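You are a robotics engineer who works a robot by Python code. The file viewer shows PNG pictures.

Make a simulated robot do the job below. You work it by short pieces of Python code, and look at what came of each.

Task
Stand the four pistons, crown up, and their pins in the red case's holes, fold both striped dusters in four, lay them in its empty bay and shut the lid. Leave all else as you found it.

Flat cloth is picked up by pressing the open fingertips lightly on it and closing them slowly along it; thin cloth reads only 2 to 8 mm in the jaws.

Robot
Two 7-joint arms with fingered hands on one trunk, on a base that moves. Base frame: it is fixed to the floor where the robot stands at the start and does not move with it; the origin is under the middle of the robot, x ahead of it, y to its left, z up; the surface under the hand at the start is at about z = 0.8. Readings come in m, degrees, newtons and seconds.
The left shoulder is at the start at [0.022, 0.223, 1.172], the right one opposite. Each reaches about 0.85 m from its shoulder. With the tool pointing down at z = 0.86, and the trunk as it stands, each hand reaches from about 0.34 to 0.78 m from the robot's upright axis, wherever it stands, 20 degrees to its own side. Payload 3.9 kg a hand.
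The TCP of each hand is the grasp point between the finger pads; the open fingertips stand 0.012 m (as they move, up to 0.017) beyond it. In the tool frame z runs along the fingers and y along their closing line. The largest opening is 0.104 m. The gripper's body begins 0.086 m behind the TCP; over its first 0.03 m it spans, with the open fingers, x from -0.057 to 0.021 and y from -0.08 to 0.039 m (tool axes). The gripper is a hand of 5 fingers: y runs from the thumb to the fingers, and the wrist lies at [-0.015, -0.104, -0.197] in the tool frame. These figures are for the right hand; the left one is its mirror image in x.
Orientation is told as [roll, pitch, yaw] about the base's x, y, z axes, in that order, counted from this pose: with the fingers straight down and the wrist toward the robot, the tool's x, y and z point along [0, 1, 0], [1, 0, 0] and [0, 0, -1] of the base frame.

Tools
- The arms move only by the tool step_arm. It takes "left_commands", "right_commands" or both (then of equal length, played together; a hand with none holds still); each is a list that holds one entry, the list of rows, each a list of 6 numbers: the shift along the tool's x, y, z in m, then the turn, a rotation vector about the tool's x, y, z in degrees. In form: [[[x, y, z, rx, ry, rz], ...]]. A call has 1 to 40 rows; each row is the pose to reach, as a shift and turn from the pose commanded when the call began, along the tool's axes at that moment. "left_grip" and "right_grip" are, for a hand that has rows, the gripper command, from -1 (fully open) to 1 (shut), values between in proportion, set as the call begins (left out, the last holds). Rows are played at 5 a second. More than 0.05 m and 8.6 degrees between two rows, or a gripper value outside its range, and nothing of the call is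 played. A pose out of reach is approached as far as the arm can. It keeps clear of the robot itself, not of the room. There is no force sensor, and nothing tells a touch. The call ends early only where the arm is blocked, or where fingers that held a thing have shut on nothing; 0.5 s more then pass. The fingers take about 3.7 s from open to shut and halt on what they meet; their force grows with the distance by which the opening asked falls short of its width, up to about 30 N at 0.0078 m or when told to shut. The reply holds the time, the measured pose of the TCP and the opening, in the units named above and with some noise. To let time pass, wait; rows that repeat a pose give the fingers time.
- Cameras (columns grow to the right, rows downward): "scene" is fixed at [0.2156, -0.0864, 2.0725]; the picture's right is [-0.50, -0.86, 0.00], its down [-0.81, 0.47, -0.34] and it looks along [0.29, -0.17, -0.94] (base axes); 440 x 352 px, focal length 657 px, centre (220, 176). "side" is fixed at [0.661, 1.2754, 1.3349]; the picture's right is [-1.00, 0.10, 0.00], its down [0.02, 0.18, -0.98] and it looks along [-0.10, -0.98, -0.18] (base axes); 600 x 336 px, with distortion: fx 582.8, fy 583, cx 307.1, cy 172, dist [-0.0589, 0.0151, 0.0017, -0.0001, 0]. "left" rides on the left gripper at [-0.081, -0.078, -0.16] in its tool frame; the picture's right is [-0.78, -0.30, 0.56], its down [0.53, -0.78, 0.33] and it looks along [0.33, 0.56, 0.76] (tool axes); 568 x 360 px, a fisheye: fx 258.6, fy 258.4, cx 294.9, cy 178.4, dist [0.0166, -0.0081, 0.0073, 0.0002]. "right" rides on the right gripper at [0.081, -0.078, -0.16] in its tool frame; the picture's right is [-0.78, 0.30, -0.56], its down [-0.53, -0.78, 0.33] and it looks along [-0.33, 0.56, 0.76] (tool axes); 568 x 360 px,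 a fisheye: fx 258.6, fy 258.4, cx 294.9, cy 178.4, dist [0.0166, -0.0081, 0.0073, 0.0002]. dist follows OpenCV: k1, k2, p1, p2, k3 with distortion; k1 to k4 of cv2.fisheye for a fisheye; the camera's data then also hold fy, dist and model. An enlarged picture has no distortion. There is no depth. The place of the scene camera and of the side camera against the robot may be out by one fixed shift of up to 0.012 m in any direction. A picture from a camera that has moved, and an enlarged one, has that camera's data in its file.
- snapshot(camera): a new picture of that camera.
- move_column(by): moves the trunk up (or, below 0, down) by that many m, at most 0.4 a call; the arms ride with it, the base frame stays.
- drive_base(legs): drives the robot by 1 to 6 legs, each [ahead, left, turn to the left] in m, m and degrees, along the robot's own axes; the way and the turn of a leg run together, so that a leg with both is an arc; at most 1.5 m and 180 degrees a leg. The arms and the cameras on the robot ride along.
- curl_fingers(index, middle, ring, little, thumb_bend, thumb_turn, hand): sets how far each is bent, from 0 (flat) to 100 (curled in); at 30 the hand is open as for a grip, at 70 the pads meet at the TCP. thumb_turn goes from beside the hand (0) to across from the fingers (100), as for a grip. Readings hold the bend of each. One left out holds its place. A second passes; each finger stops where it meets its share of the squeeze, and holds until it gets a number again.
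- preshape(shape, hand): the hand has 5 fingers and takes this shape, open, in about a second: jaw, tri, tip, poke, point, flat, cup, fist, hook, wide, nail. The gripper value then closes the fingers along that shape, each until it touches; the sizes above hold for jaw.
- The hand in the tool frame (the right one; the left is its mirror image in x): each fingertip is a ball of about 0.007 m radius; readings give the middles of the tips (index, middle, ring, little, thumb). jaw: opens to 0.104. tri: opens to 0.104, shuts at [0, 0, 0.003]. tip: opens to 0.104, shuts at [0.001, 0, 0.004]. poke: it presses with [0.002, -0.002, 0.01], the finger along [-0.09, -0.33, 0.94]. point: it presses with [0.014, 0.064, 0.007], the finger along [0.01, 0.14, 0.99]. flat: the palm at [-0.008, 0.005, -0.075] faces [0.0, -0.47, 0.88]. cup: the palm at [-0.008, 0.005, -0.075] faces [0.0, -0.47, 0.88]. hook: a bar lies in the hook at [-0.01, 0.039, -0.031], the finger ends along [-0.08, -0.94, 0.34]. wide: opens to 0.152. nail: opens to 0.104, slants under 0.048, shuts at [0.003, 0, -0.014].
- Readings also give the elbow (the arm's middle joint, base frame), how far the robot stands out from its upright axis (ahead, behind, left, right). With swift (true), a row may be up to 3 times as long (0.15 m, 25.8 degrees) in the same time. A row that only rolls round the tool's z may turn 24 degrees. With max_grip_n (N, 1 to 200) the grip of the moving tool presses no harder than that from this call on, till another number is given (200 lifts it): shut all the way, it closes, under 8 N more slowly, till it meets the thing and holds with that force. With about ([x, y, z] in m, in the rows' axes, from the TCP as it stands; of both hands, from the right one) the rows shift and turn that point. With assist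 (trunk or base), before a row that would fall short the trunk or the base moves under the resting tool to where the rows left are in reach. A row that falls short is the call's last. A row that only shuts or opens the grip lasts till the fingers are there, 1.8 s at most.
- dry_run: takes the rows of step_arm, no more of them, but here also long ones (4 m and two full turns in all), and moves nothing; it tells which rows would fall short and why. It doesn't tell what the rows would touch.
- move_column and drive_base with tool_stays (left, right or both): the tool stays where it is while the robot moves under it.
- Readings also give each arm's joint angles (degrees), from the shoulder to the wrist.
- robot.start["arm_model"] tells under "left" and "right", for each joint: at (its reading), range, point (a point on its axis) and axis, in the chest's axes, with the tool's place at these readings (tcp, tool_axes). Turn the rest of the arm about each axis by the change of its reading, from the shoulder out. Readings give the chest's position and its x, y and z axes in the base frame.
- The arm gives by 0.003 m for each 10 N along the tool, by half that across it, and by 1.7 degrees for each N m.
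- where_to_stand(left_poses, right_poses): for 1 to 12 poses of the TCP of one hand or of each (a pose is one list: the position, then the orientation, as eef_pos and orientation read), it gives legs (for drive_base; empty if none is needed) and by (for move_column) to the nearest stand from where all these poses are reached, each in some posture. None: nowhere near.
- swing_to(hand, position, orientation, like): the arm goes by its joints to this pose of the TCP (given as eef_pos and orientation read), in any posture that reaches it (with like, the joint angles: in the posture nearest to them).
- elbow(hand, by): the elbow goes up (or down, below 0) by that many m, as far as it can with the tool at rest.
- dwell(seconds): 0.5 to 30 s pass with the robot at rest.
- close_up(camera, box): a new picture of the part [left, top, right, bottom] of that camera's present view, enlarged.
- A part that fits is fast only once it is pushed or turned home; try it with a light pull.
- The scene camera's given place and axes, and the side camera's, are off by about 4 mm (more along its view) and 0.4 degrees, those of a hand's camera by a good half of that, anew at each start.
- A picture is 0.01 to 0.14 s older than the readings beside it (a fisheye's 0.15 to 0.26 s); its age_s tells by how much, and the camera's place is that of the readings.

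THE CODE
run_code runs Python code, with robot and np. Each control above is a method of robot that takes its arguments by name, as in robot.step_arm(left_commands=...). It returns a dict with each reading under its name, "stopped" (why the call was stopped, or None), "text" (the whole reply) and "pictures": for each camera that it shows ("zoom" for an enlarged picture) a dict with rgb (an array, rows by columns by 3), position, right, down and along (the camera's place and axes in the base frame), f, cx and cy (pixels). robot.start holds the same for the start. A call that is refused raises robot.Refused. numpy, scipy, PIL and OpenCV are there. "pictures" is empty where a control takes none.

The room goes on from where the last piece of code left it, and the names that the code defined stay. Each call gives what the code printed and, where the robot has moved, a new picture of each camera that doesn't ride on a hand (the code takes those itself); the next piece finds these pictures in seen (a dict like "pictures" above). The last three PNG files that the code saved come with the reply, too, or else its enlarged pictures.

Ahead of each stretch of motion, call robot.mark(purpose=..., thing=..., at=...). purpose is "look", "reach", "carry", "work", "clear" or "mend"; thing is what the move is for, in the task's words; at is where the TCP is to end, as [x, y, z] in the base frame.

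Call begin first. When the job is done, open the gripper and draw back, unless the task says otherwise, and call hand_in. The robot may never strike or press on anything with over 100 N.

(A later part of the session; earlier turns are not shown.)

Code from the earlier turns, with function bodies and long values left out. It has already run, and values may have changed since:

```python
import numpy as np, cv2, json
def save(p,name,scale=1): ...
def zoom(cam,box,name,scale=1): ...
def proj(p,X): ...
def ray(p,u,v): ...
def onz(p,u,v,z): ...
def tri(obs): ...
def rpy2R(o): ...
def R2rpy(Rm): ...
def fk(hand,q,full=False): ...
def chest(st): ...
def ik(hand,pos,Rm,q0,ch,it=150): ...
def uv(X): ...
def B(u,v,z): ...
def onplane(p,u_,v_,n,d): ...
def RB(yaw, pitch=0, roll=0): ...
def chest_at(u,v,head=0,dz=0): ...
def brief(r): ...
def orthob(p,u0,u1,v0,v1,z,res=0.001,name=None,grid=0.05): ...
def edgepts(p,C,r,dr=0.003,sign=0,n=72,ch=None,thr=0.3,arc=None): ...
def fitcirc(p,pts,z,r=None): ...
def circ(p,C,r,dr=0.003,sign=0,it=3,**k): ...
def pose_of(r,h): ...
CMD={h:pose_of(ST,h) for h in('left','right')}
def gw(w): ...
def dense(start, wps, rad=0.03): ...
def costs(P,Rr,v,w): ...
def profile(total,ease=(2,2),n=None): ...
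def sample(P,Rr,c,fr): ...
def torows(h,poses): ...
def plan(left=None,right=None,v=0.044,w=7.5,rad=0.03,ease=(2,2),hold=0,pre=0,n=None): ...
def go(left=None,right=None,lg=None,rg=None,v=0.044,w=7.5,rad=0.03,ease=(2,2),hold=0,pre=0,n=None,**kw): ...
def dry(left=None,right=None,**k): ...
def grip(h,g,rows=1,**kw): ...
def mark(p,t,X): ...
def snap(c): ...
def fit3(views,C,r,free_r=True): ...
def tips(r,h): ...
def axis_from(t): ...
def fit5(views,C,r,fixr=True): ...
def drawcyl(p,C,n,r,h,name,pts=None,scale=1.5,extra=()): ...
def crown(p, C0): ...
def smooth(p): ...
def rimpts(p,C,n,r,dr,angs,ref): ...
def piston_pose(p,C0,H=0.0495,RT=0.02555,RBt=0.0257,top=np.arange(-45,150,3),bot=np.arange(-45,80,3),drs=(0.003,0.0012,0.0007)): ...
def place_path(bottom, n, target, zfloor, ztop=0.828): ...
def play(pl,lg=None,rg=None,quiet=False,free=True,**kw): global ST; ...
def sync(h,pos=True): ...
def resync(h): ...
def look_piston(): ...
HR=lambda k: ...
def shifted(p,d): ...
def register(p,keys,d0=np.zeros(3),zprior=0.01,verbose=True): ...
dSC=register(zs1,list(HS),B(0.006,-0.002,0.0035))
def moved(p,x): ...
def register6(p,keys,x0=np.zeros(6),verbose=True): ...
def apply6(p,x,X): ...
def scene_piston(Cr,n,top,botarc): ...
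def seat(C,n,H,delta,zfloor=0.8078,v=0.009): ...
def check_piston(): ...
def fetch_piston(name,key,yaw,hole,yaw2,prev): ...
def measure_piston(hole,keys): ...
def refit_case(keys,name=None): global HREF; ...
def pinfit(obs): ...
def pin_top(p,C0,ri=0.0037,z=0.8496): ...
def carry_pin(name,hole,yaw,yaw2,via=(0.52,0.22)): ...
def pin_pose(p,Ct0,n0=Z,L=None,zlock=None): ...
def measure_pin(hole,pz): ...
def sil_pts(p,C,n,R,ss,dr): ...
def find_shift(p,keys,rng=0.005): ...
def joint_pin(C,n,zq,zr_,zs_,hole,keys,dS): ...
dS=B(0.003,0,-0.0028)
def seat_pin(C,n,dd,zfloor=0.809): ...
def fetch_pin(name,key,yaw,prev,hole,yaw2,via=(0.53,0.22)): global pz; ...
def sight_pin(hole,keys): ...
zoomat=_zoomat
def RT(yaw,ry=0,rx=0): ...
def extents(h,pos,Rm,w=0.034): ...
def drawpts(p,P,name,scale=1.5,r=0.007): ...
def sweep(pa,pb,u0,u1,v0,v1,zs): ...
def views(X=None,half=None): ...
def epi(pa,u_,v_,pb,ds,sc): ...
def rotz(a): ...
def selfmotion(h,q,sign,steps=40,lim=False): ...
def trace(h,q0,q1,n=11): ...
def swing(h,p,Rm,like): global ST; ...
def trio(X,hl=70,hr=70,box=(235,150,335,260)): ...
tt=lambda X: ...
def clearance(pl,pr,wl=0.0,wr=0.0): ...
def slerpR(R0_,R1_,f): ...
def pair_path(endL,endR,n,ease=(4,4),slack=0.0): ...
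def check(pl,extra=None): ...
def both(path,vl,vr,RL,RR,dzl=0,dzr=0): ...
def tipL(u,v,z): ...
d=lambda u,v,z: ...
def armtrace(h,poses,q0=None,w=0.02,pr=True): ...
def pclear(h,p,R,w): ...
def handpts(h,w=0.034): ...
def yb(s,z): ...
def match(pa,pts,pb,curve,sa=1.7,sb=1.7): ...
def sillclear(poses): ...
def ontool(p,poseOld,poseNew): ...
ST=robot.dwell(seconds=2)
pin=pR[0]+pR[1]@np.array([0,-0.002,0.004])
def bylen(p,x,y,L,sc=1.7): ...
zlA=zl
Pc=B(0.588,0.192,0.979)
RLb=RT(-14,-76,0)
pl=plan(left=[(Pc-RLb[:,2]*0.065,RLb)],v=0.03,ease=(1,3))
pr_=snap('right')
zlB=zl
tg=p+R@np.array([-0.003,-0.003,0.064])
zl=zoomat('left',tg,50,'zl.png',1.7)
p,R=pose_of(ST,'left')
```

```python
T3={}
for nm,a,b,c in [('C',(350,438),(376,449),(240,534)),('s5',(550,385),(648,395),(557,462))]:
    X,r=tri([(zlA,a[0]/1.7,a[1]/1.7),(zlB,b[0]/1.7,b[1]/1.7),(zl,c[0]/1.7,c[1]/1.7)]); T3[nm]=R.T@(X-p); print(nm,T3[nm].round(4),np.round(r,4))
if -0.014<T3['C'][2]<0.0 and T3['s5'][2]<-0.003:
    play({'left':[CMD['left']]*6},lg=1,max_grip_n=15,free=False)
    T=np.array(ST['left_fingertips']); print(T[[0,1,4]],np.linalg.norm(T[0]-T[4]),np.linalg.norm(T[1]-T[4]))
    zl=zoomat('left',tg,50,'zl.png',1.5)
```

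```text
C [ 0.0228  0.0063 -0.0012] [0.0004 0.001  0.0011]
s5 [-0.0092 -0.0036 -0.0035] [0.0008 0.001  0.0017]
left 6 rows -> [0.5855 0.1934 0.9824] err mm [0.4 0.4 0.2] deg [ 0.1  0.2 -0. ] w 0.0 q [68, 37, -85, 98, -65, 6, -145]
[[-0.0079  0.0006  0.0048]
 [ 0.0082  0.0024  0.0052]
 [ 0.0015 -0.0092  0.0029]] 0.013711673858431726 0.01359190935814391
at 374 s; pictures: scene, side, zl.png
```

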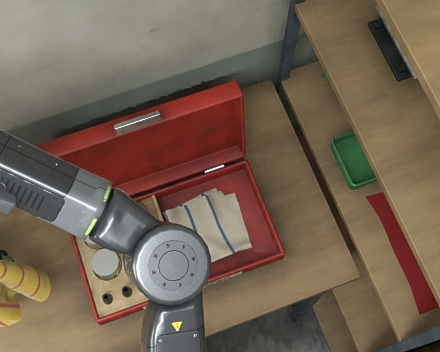

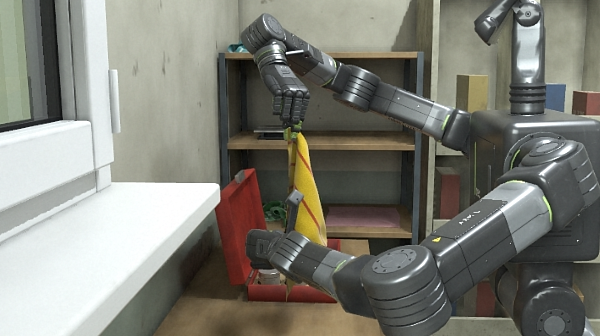

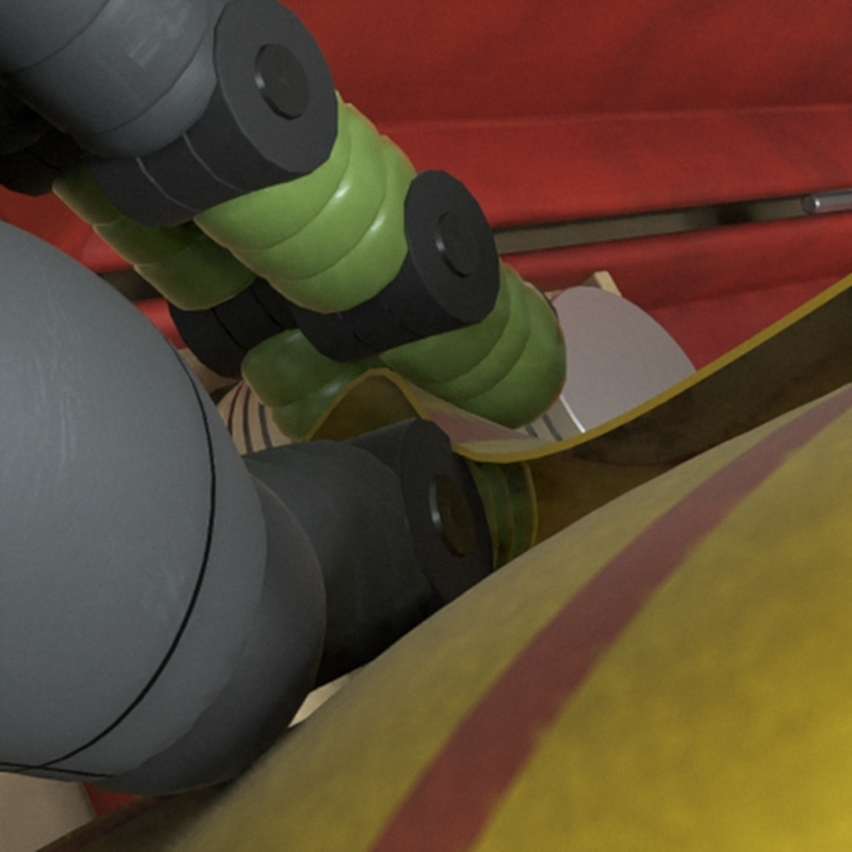

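```python
print(np.linalg.norm(CMD['left'][0]-CMD['right'][0]))
RL4=RT(5,-10,15); RR4=RT(105,0,-15)
pl=pair_path((B(0.585,0.363,1.12),RL4),(B(0.585,0.148,1.12),RR4),22,ease=(5,7),slack=0.015)
print([round(float(np.linalg.norm(a[0]-b[0])),3) for a,b in zip(pl['left'],pl['right'])])
check(pl); print(min(sillclear(pl['left'])[0]))
armtrace('left',pl['left'][3::6],w=0); armtrace('right',pl['right'][3::6],w=0)
```

```text
0.22595445700278793
[0.226, 0.224, 0.223, 0.22, 0.217, 0.214, 0.211, 0.209, 0.207, 0.206, 0.205, 0.205, 0.206, 0.206, 0.208, 0.209, 0.211, 0.212, 0.214, 0.214, 0.215, 0.215]
min clearance 0.132
every row is in reach
0.083
[0.586 0.217 0.987] e 0.0 q [84, 40, -102, 101, -65, 3, -136] elb [0.38 0.68 1.13] hand [0.481 0.201 0.948] [0.646 0.475 1.146]
[0.588 0.293 1.027] e 0.0 q [125, 36, -135, 107, -59, 11, -123] elb [0.36 0.66 1.31] hand [0.479 0.276 1.008] [0.645 0.506 1.232]
[0.586 0.348 1.088] e 0.0 q [143, 29, -139, 103, -57, 38, -121] elb [0.32 0.63 1.39] hand [0.48  0.312 1.073] [0.645 0.485 1.336]
[0.585 0.363 1.12 ] e 0.0 q [147, 24, -138, 98, -55, 50, -123] elb [0.31 0.6  1.41] hand [0.481 0.29  1.106] [0.645 0.461 1.381]
[0.557 0.201 1.205] e 0.0 q [112, 23, -81, 65, 138, -98, -70] elb [ 0.42 -0.07  1.28] hand [0.508 0.059 1.194] [0.672 0.256 1.45 ]
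[0.566 0.163 1.185] e 0.0001 q [109, 31, -81, 69, 139, -94, -68] elb [ 0.4  -0.12  1.26] hand [0.51  0.002 1.175] [0.68  0.209 1.418]
[0.579 0.146 1.143] e 0.0001 q [103, 37, -81, 73, 140, -87, -66] elb [ 0.39 -0.15  1.23] hand [ 0.514 -0.037  1.133] [0.686 0.185 1.363]
[0.585 0.148 1.12 ] e 0.0 q [100, 39, -82, 74, 140, -82, -66] elb [ 0.39 -0.15  1.21] hand [ 0.515 -0.044  1.109] [0.689 0.185 1.333]
at 377 s; pictures: scene, side
```

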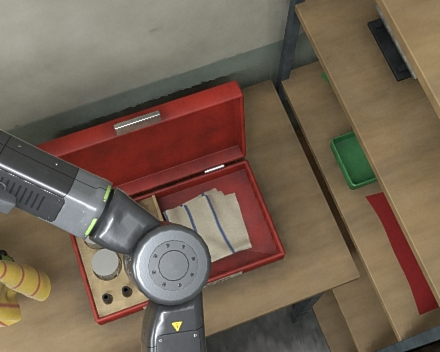

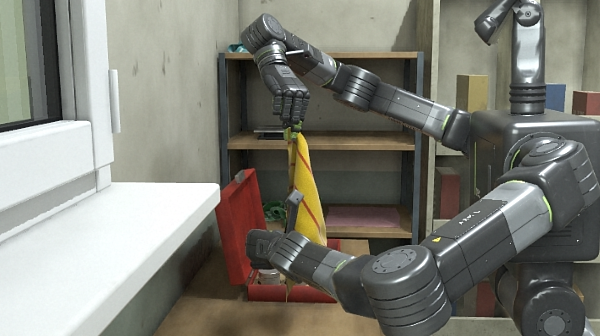

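```python
import inspect
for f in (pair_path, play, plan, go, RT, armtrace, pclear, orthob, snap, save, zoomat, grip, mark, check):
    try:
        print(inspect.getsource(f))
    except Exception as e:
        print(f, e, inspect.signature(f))
print({h:(np.round(uv(CMD[h][0]),3)) for h in CMD})
print(type(pl))
```

```text
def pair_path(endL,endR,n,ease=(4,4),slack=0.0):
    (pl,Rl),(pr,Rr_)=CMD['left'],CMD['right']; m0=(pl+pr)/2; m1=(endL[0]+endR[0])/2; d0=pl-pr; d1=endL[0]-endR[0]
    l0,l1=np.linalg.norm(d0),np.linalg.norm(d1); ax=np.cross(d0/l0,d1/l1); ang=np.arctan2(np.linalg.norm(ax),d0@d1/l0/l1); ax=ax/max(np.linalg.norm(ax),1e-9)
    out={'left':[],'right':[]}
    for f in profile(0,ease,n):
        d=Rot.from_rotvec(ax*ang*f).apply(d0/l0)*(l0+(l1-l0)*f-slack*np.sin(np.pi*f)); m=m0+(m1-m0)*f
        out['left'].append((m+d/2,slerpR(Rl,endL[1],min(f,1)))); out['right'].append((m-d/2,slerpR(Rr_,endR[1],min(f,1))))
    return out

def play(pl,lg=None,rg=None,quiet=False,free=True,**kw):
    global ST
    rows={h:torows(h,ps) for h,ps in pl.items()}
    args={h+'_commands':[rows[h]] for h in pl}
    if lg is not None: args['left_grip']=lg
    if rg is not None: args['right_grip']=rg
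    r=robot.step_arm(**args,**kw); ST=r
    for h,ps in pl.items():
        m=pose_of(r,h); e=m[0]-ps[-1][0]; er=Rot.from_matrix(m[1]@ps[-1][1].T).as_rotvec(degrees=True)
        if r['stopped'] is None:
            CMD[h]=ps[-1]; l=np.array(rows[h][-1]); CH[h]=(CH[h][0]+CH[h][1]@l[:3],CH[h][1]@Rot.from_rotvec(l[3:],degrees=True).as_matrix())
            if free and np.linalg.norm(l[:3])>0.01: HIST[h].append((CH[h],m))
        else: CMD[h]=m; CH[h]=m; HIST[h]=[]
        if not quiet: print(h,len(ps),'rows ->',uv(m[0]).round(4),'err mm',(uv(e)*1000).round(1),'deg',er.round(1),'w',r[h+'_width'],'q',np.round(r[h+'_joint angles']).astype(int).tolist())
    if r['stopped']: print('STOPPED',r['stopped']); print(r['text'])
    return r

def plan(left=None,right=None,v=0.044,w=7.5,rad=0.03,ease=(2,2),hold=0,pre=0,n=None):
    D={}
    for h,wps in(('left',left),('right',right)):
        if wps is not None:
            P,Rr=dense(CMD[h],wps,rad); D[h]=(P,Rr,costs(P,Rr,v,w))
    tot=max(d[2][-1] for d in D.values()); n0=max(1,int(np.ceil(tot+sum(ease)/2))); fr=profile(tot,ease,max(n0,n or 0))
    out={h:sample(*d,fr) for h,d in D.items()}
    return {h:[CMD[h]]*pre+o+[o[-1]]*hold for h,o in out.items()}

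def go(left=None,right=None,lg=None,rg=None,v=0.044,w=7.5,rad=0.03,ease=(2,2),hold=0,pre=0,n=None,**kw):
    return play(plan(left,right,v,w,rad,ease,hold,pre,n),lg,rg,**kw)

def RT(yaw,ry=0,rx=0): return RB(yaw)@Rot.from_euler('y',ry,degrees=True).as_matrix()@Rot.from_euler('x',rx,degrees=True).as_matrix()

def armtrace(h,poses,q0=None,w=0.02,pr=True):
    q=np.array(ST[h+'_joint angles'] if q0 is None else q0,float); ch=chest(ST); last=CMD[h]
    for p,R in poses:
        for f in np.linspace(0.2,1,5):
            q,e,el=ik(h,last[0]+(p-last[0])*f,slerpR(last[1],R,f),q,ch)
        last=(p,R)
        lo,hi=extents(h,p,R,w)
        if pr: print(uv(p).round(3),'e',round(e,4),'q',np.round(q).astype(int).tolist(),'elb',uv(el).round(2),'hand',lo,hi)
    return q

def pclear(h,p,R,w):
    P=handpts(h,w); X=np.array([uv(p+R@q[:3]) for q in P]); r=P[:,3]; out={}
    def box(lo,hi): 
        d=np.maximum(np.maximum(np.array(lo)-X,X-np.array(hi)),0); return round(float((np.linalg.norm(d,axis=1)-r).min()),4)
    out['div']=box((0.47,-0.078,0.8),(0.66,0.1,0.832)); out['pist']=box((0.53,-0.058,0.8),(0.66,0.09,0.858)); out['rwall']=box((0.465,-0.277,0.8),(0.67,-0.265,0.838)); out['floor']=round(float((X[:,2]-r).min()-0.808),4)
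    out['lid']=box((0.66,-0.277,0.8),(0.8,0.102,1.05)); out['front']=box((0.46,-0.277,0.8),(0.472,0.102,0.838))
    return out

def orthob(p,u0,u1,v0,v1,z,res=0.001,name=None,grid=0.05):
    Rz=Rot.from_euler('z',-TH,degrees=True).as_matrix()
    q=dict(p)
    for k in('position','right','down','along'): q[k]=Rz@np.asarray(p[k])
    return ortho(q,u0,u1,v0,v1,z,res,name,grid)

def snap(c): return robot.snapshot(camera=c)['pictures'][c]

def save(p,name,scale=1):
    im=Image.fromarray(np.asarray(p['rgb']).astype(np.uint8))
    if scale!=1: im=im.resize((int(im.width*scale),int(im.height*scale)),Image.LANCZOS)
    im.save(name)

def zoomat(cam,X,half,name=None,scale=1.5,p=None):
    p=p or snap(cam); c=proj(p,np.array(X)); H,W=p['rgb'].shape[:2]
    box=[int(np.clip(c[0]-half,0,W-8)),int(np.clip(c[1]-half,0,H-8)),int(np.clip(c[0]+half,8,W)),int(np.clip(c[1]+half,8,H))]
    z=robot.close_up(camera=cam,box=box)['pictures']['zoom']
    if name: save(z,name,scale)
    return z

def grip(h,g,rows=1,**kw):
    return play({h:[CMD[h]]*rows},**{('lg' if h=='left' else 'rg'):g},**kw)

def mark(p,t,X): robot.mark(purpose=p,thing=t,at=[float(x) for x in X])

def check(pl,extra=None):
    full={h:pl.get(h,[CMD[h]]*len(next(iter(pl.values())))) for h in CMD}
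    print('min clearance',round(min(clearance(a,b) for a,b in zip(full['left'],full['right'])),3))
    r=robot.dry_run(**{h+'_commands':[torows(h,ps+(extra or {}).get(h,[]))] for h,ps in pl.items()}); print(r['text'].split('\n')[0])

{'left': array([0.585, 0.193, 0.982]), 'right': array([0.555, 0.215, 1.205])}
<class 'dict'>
at 377 s; pictures: none, as the robot has not moved
```

```python
print(uv(pl['left'][-1][0]),uv(pl['right'][-1][0]),len(pl['left']))
mark('work','yellow striped duster',pl['right'][-1][0])
r=play(pl,free=False)
L=snap('left');Rr=snap('right');S=snap('side')
save(L,'l.png',1.5);save(Rr,'r.png',1.5)
zoomat('side',B(0.585,0.25,1.0),120,'s.png',1.5)
```

```text
[0.585 0.363 1.12 ] [0.585 0.148 1.12 ] 22
left 22 rows -> [0.5849 0.3627 1.1198] err mm [-0.1 -0.3 -0.2] deg [-0.4 -0.1 -0. ] w 0.0 q [139, 31, -125, 98, -67, 59, -117]
right 22 rows -> [0.5855 0.1475 1.1201] err mm [ 0.5 -0.5  0.1] deg [ 0.  -0.2  0.2] w 0.0 q [99, 38, -81, 74, 139, -83, -65]
at 384 s; pictures: scene, side, l.png, r.png, s.png
```

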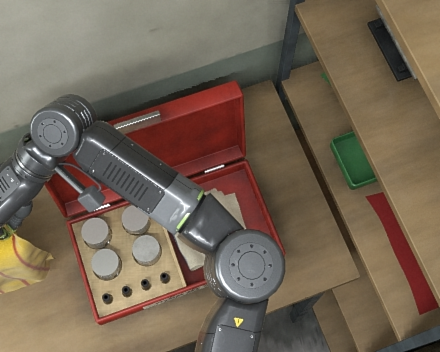

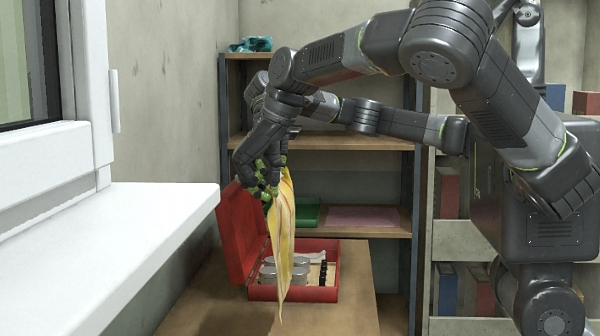

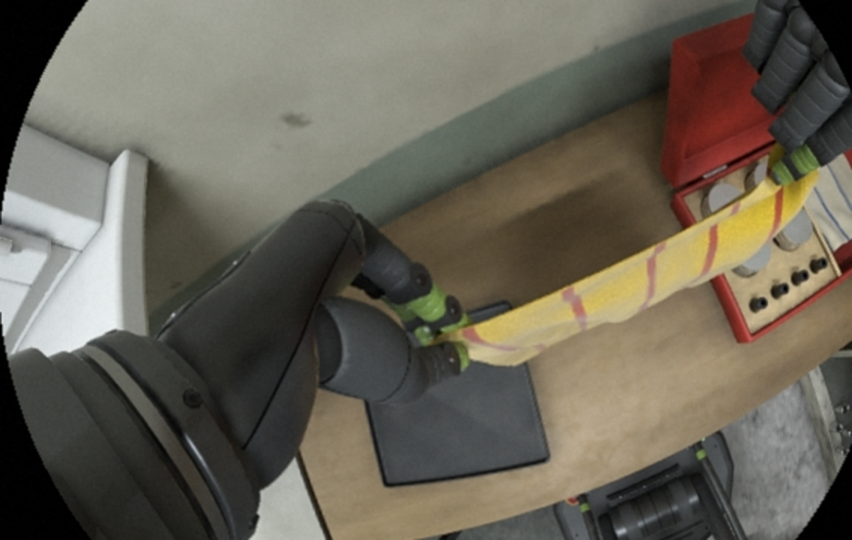

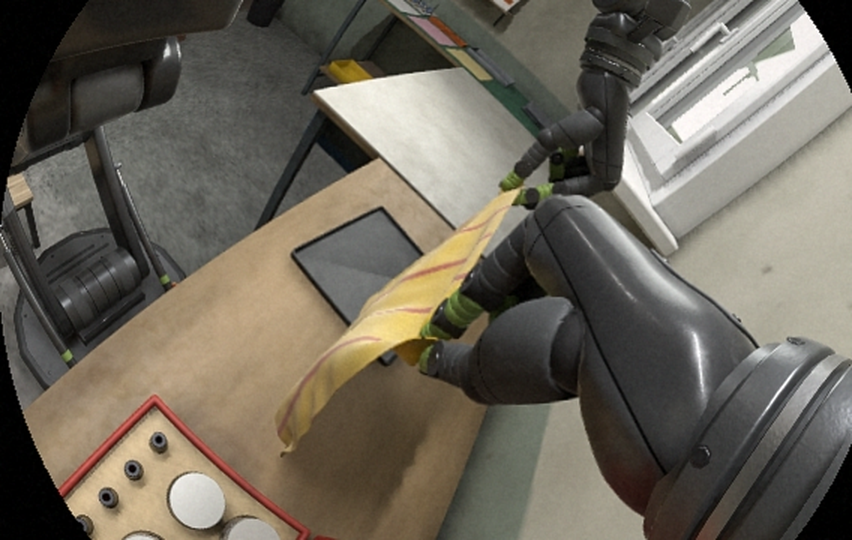

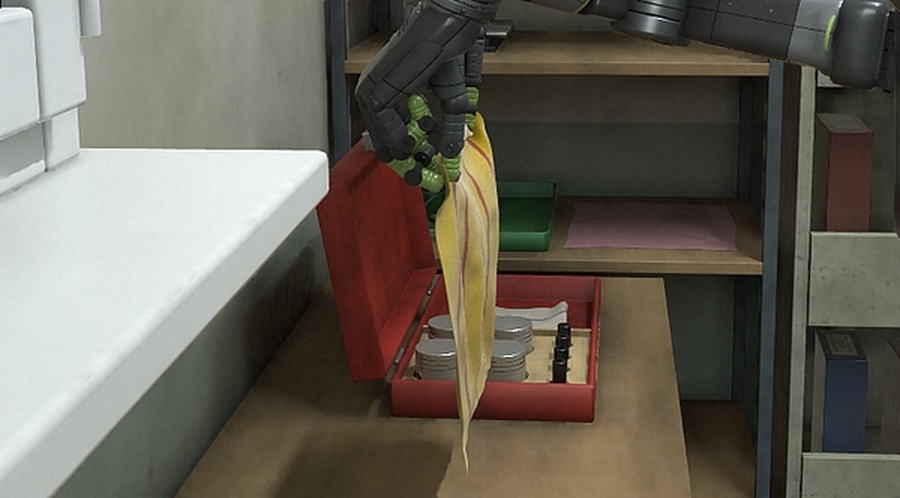

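```python
z1=zoomat('right',B(0.57,0.2,0.9),90,'r.png',1.3)
z2=zoomat('side',B(0.585,0.25,0.95),70,'s.png',1.3)
z3=zoomat('scene',B(0.55,0.15,1.0),70,'c.png',1.3)
print(z1['rgb'].shape,z2['rgb'].shape)
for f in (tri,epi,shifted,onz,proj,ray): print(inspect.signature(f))
```

```text
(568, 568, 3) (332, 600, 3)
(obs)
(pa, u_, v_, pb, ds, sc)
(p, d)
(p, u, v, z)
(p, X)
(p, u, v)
at 389 s; pictures: r.png, s.png, c.png
```

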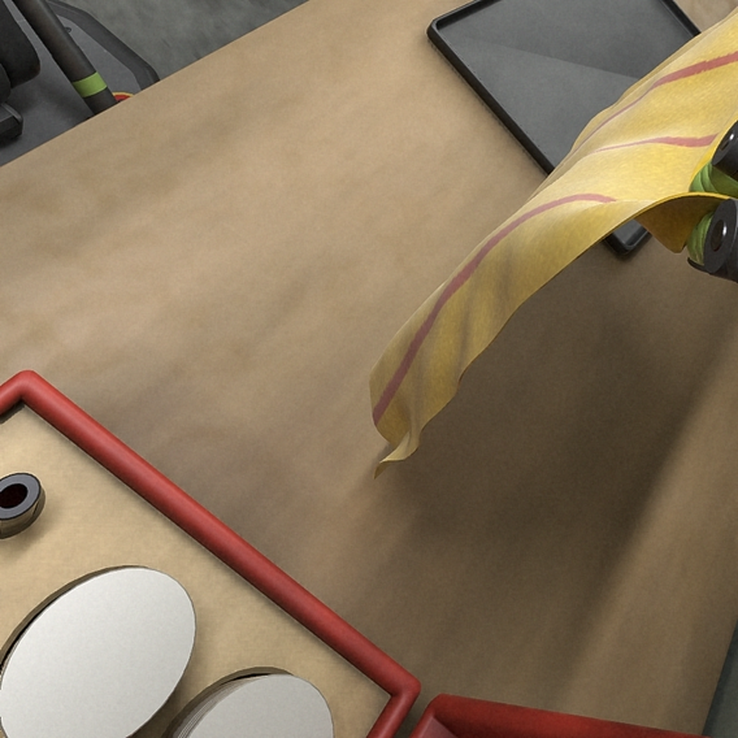

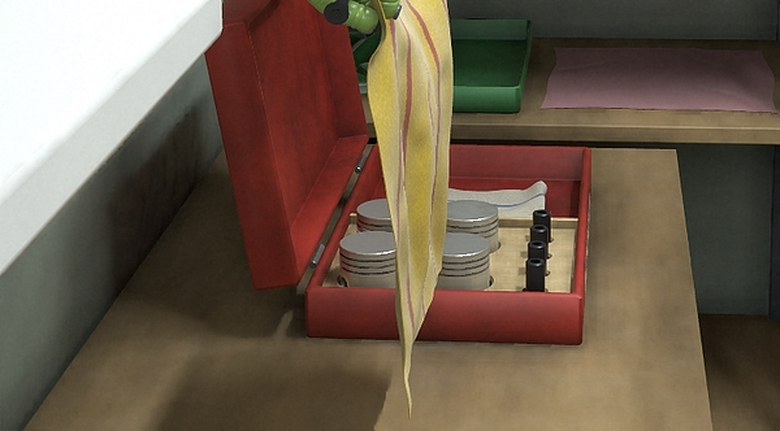

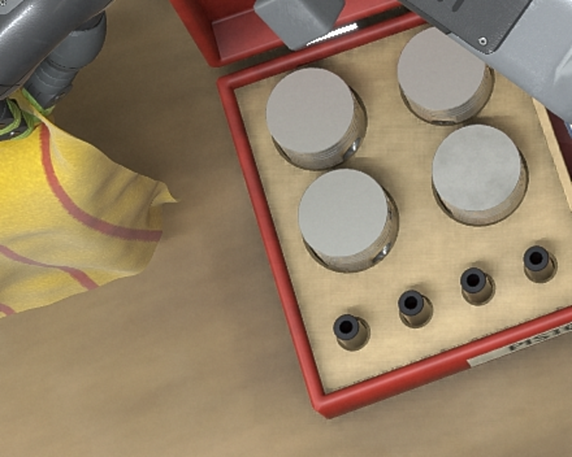

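```python
print(dS,dSC)
a=shifted(z1,B(0.003,0.002,0)); c=shifted(z3,dSC); s=shifted(z2,dS)
X=tri([(a,376/1.3,477/1.3),(c,178/1.3,202/1.3)]); print(X, uv(X[0]) if isinstance(X,tuple) else uv(X))
X=tri([(a,374/1.3,425/1.3),(c,160/1.3,236/1.3)]); print(X, uv(X[0]) if isinstance(X,tuple) else uv(X))
o,d=ray(s,409/1.3,418/1.3) if isinstance(ray(s,409/1.3,418/1.3),tuple) else (np.array(s['position']),ray(s,409/1.3,418/1.3))
for vv in (0.34,0.36,0.38):
    t=(vv-uv(o)[1])/uv(d)[1]; print(uv(o+t*d).round(3))
zoomat('left',B(0.575,0.33,0.9),90,'l.png',1.3)
```

```text
[ 0.00296469 -0.00045896 -0.0028    ] [ 0.00569631 -0.00289337  0.00320959]
(array([0.61698389, 0.04250093, 0.85139681]), [0.0010000823872345882, 0.0010000823872344502]) [0.60321895 0.13639042 0.85139681]
(array([0.60354154, 0.05979613, 0.85307615]), [0.001032114612616377, 0.001032114612616717]) [0.58728892 0.15142554 0.85307615]
[0.568 0.34  0.85 ]
[0.566 0.36  0.859]
[0.564 0.38  0.869]
at 392 s; pictures: l.png
```

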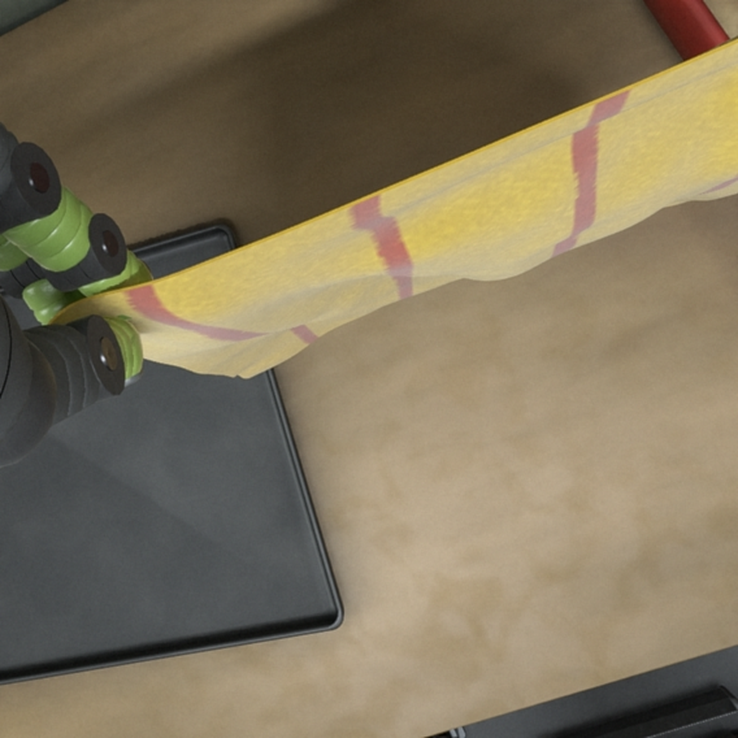

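```python
vl,vr=0.360,0.145
wl=[(B(0.628,vl,1.09),RT(3,-10,15)),(B(0.615,vl,1.062),RT(3,-10,15)),(B(0.455,vl,0.908),RT(0,-10,20))]
wr=[(B(0.622,vr,1.093),RT(105,0,-15)),(B(0.610,vr,1.066),RT(105,0,-15)),(B(0.455,vr,0.908),RT(100,0,-15))]
fl=[(B(0.507,vl,0.885),RT(0,-10,25)),(B(0.557,vl,0.848),RT(0,-10,33)),(B(0.583,vl,0.835),RT(0,-10,38))]
fr_=[(B(0.507,vr,0.882),RT(98,0,-15)),(B(0.557,vr,0.84),RT(95,0,-15)),(B(0.583,vr,0.822),RT(92,0,-15))]
armtrace('left',wl+fl,w=0.0); armtrace('right',wr+fr_,w=0.0)
print(sillclear(wl+fl))
for p,R in wr+fr_: print(pclear('right',p,R,0.0))
```

```text
[0.628 0.36  1.09 ] e 0.0002 q [132, 27, -125, 89, -67, 57, -123] elb [0.36 0.62 1.35] hand [0.526 0.288 1.076] [0.688 0.46  1.351]
[0.615 0.36  1.062] e 0.0001 q [131, 28, -128, 95, -71, 53, -119] elb [0.36 0.62 1.35] hand [0.513 0.288 1.048] [0.675 0.46  1.323]
[0.455 0.36  0.908] e 0.0001 q [127, 29, -142, 128, -107, 38, -78] elb [0.37 0.63 1.33] hand [0.375 0.29  0.893] [0.522 0.463 1.173]
[0.507 0.36  0.885] e 0.0 q [121, 26, -141, 112, -88, 35, -101] elb [0.39 0.62 1.3 ] hand [0.446 0.29  0.87 ] [0.579 0.463 1.152]
[0.557 0.36  0.848] e 0.0 q [108, 24, -134, 91, -69, 43, -127] elb [0.42 0.6  1.24] hand [0.527 0.29  0.832] [0.637 0.463 1.114]
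[0.583 0.36  0.835] e 0.0 q [101, 22, -129, 77, -62, 51, -139] elb [0.43 0.59 1.21] hand [0.569 0.289 0.819] [0.672 0.463 1.098]
[0.622 0.145 1.093] e 0.0 q [97, 33, -82, 63, 138, -86, -72] elb [ 0.41 -0.13  1.2 ] hand [ 0.552 -0.047  1.082] [0.726 0.182 1.306]
[0.61  0.145 1.066] e 0.0001 q [94, 36, -82, 69, 137, -82, -72] elb [ 0.4  -0.14  1.18] hand [ 0.54  -0.047  1.055] [0.714 0.182 1.279]
[0.455 0.145 0.908] e 0.0 q [77, 59, -90, 112, 125, -50, -67] elb [ 0.31 -0.23  1.12] hand [ 0.374 -0.052  0.897] [0.546 0.18  1.121]
[0.507 0.145 0.882] e 0.0002 q [75, 52, -89, 99, 127, -52, -72] elb [ 0.33 -0.21  1.11] hand [ 0.421 -0.053  0.871] [0.593 0.179 1.095]
[0.557 0.145 0.84 ] e 0.0 q [71, 45, -89, 85, 129, -52, -79] elb [ 0.35 -0.18  1.08] hand [ 0.465 -0.055  0.829] [0.635 0.178 1.053]
[0.583 0.145 0.822] e 0.0001 q [70, 42, -88, 78, 130, -52, -81] elb [ 0.36 -0.17  1.07] hand [ 0.484 -0.056  0.811] [0.653 0.176 1.035]
([0.124, 0.121, 0.169, 0.121, 0.07, 0.051], array([ 102.,   21., -130.,   77.,  -61.,   51., -139.]))
{'div': 0.2532, 'pist': 0.2294, 'rwall': 0.4467, 'floor': 0.2743, 'lid': 0.0581, 'front': 0.2888}
{'div': 0.2265, 'pist': 0.203, 'rwall': 0.4241, 'floor': 0.2473, 'lid': 0.0498, 'front': 0.2597}
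{'div': 0.0762, 'pist': 0.0929, 'rwall': 0.302, 'floor': 0.0893, 'lid': 0.1153, 'front': 0.0689}
{'div': 0.0534, 'pist': 0.0464, 'rwall': 0.2842, 'floor': 0.0633, 'lid': 0.0671, 'front': 0.0583}
{'div': 0.0243, 'pist': 0.0253, 'rwall': 0.2585, 'floor': 0.0213, 'lid': 0.0249, 'front': 0.0821}
{'div': 0.0172, 'pist': 0.0073, 'rwall': 0.2481, 'floor': 0.0033, 'lid': 0.0067, 'front': 0.1052}
at 392 s; pictures: none, as the robot has not moved
```

```python
wl=[(B(0.620,vl,1.09),RT(3,-10,15),0.02),(B(0.607,vl,1.060),RT(3,-10,15),0.02),(B(0.447,vl,0.908),RT(0,-10,20))]
wr=[(B(0.612,vr,1.095),RT(105,0,-15),0.02),(B(0.600,vr,1.065),RT(105,0,-15),0.02),(B(0.447,vr,0.908),RT(100,0,-15))]
pl=plan(left=wl,right=wr,v=0.016,w=5,ease=(3,4))
print(len(pl['left'])); check(pl)
d=[np.linalg.norm(a[0]-b[0]) for a,b in zip(pl['left'],pl['right'])]; print(min(d),max(d))
mark('work','yellow striped duster',wr[-1][0])
r=play(pl,free=False)
L=snap('left');Rr=snap('right')
save(L,'l.png',1.5);save(Rr,'r.png',1.5)
zoomat('side',B(0.53,0.25,0.86),80,'s.png',1.5)
```

```text
22
min clearance 0.156
every row is in reach
0.21499999999999997 0.21537041935303503
left 22 rows -> [0.4471 0.3591 0.908 ] err mm [ 0.1 -0.9  0. ] deg [-0.2 -0.2  0.2] w 0.0 q [115, 40, -126, 130, -110, 53, -83]
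right 22 rows -> [0.4472 0.1447 0.9069] err mm [ 0.2 -0.3 -1.1] deg [0.1 0.1 0.3] w 0.0 q [78, 59, -92, 113, 125, -49, -67]
at 402 s; pictures: scene, side, l.png, r.png, s.png
```

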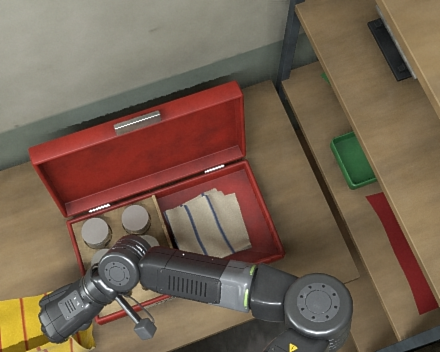

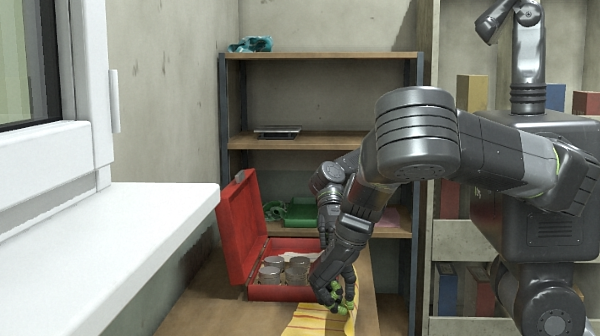

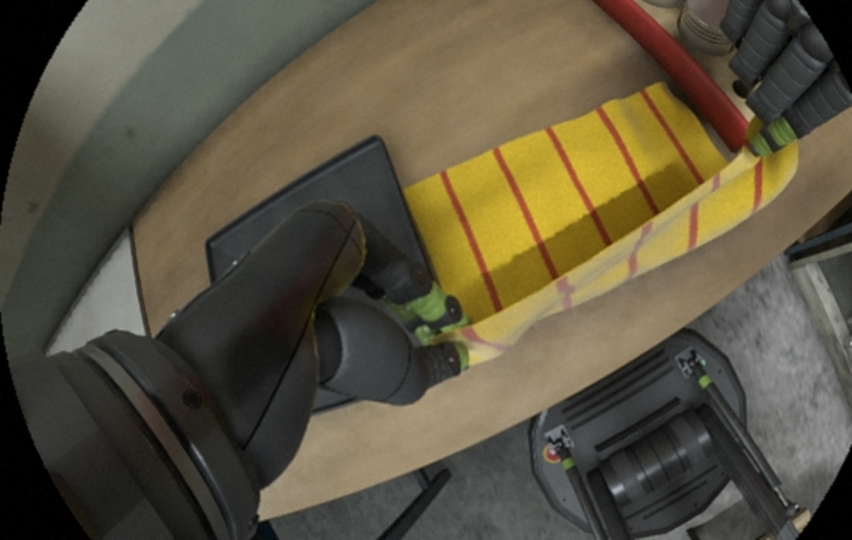

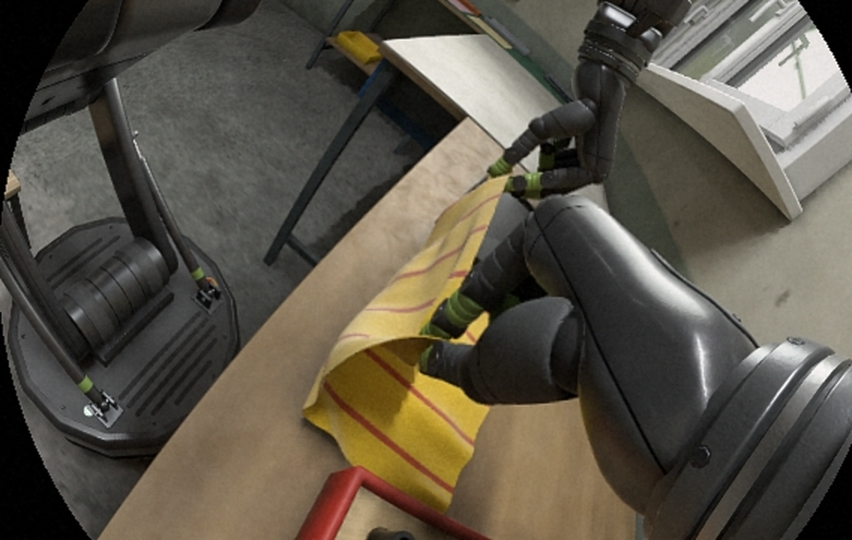

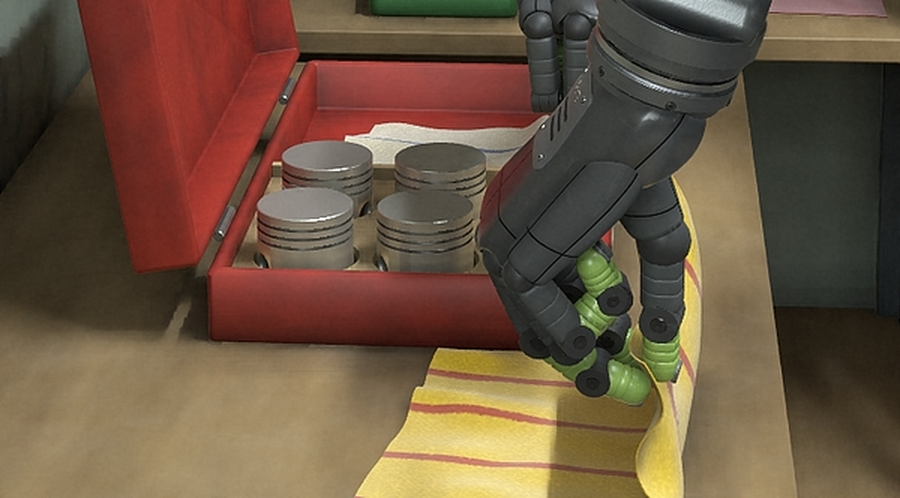

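```python
zl=zoomat('left',B(0.54,0.25,0.8),130,None)
orthob(zl,0.40,0.68,0.08,0.44,0.801,0.0004,'l.png',0.02)
orthob(L,0.40,0.68,0.08,0.44,0.801,0.0004,'l2.png',0.02)
zs=zoomat('scene',B(0.54,0.2,0.8),70,None)
orthob(shifted(zs,dSC),0.40,0.68,0.08,0.44,0.801,0.0004,'c.png',0.02)
```

```text
at 406 s; pictures: l.png, l2.png, c.png
```

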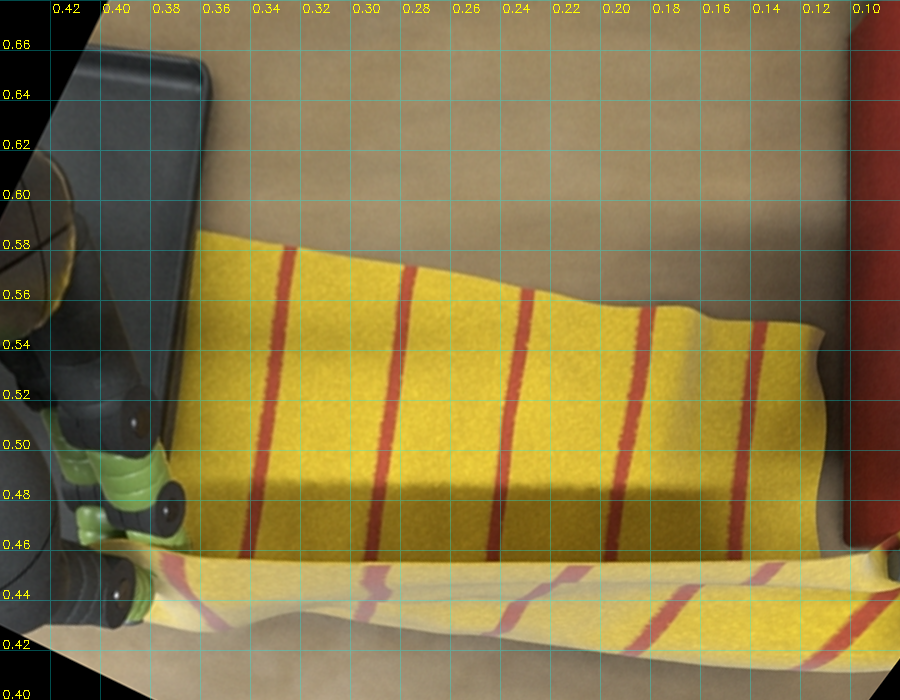

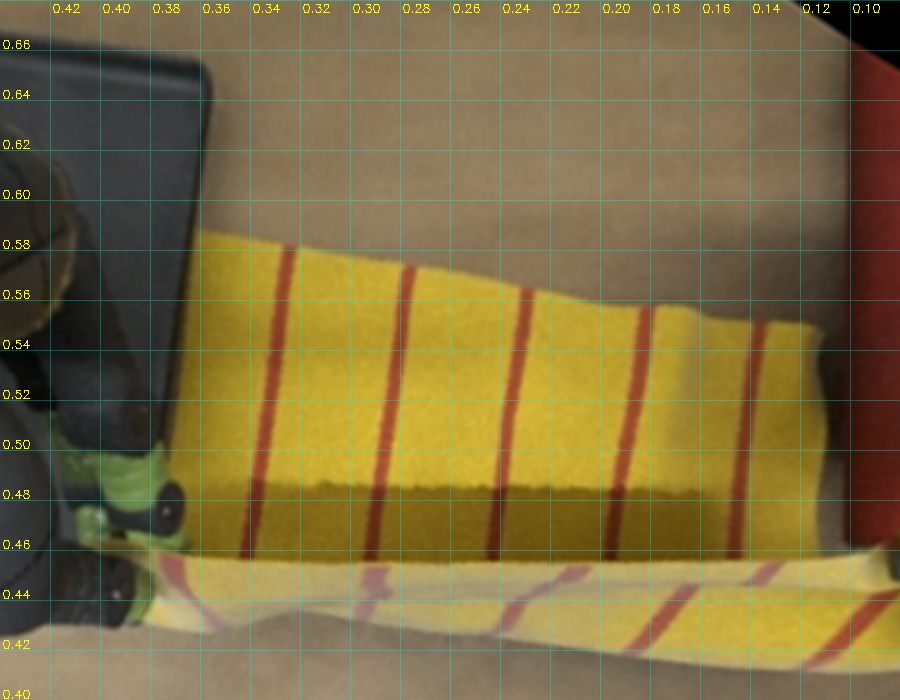

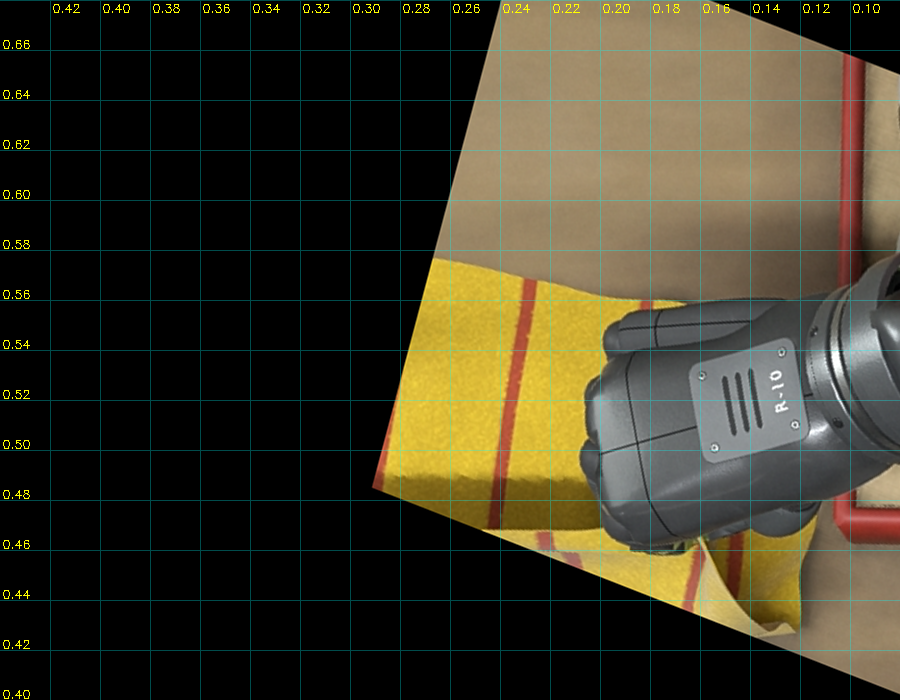

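```python
eu=np.array([0.989,-0.148]); 
def PL(s,h): q=np.array([0.587,0.340])+s*eu; return B(q[0],q[1],0.8+h)
def PR(s,h): q=np.array([0.554,0.133])+s*eu; return B(q[0],q[1],0.8+h)
fl=[(PL(-0.088,0.082),RT(-4,-10,26)),(PL(-0.042,0.044),RT(-7,-10,34)),(PL(-0.017,0.031),RT(-8,-10,38))]
fr_=[(PR(-0.070,0.068),RT(95,0,-12)),(PR(-0.034,0.035),RT(89,0,-8)),(PR(-0.012,0.024),RT(86,0,-6))]
armtrace('left',fl,w=0.0); armtrace('right',fr_,w=0.0)
print(sillclear(fl))
for p,R in fr_: print(pclear('right',p,R,0.0))
for w_,dv,dz in((0.02,0.002,0.004),(0.03,0.004,0.012),(0.04,0.004,0.025)):
    print(w_,pclear('right',fr_[-1][0]+B(0,dv,dz),RT(86,0,-3),w_))
P=handpts('left',0.0); X=np.array([uv(fl[-1][0]+fl[-1][1]@q[:3]) for q in P]); print(np.c_[X,X[:,2]-P[:,3]].round(3)[X[:,2]<0.87])
print(np.linalg.norm(fl[-1][0]-fr_[-1][0]))
print([ (j['range']) for j in robot.start['arm_model']['left']['joints']] if 'joints' in robot.start['arm_model']['left'] else robot.start['arm_model']['left'].keys())
```

```text
[0.5   0.353 0.882] e 0.0 q [110, 34, -126, 111, -94, 48, -107] elb [0.39 0.65 1.24] hand [0.447 0.283 0.867] [0.575 0.457 1.149]
[0.545 0.346 0.844] e 0.0 q [100, 27, -122, 90, -78, 52, -131] elb [0.42 0.62 1.2 ] hand [0.526 0.273 0.828] [0.629 0.446 1.11 ]
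[0.57  0.343 0.831] e 0.0 q [95, 22, -119, 77, -71, 58, -141] elb [0.43 0.59 1.18] hand [0.557 0.267 0.815] [0.666 0.439 1.094]
[0.485 0.143 0.868] e 0.0001 q [76, 55, -94, 106, 121, -45, -65] elb [ 0.32 -0.22  1.12] hand [ 0.392 -0.047  0.858] [0.562 0.178 1.089]
[0.52  0.138 0.835] e 0.0001 q [76, 51, -97, 99, 117, -42, -61] elb [ 0.34 -0.21  1.11] hand [ 0.416 -0.043  0.825] [0.583 0.172 1.066]
[0.542 0.135 0.824] e 0.0 q [77, 48, -98, 95, 115, -41, -58] elb [ 0.35 -0.2   1.11] hand [ 0.433 -0.04   0.814] [0.602 0.169 1.059]
([0.116, 0.074, 0.062], array([  96.,   22., -120.,   77.,  -70.,   57., -142.]))
{'div': 0.0423, 'pist': 0.0518, 'rwall': 0.2847, 'floor': 0.0496, 'lid': 0.0979, 'front': 0.0389}
{'div': 0.0184, 'pist': 0.0234, 'rwall': 0.2752, 'floor': 0.017, 'lid': 0.0769, 'front': 0.0439}
{'div': 0.0106, 'pist': 0.0174, 'rwall': 0.2739, 'floor': 0.0058, 'lid': 0.0616, 'front': 0.0618}
0.02 {'div': 0.007, 'pist': 0.012, 'rwall': 0.2893, 'floor': 0.0099, 'lid': 0.0609, 'front': 0.0601}
0.03 {'div': 0.01, 'pist': 0.009, 'rwall': 0.2953, 'floor': 0.0179, 'lid': 0.0609, 'front': 0.0605}
0.04 {'div': 0.0111, 'pist': 0.0054, 'rwall': 0.3026, 'floor': 0.0306, 'lid': 0.0609, 'front': 0.0624}
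[[0.572 0.332 0.825 0.818]
 [0.574 0.35  0.822 0.815]
 [0.591 0.331 0.832 0.824]
 [0.593 0.348 0.829 0.821]
 [0.609 0.33  0.847 0.838]
 [0.613 0.348 0.845 0.836]
 [0.646 0.369 0.868 0.857]
 [0.644 0.388 0.865 0.855]
 [0.616 0.365 0.831 0.822]
 [0.619 0.383 0.838 0.829]
 [0.594 0.37  0.848 0.84 ]
 [0.564 0.344 0.834 0.827]
 [0.569 0.347 0.853 0.844]]
0.20974267716657002
dict_keys(['at', 'range', 'point', 'axis', 'slides', 'tcp', 'tool_axes'])
at 406 s; pictures: none, as the robot has not moved
```

```python
pl=plan(left=fl,right=fr_,v=0.012,w=4,rad=0.02,ease=(3,4))
print(len(pl['left'])); check(pl)
d=[np.linalg.norm(a[0]-b[0]) for a,b in zip(pl['left'],pl['right'])]; print(min(d),max(d))
mark('work','yellow striped duster',fr_[-1][0])
r=play(pl,free=False)
L=snap('left');Rr=snap('right')
save(L,'l.png',1.5);save(Rr,'r.png',1.5)
zs=zoomat('side',B(0.53,0.25,0.84),70,'s.png',1.5)
```

```text
16
min clearance 0.147
every row is in reach
0.20974267716657002 0.21481876711835632
left 16 rows -> [0.5707 0.3434 0.831 ] err mm [ 0.5  0.9 -0. ] deg [ 0.1 -0.1 -0.1] w 0.0 q [95, 23, -118, 77, -72, 58, -141]
right 16 rows -> [0.542  0.1355 0.8242] err mm [-0.1  0.7  0.2] deg [ 0.2 -0.1  0.2] w 0.0 q [77, 48, -97, 96, 115, -42, -58]
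at 415 s; pictures: scene, side, l.png, r.png, s.png
```

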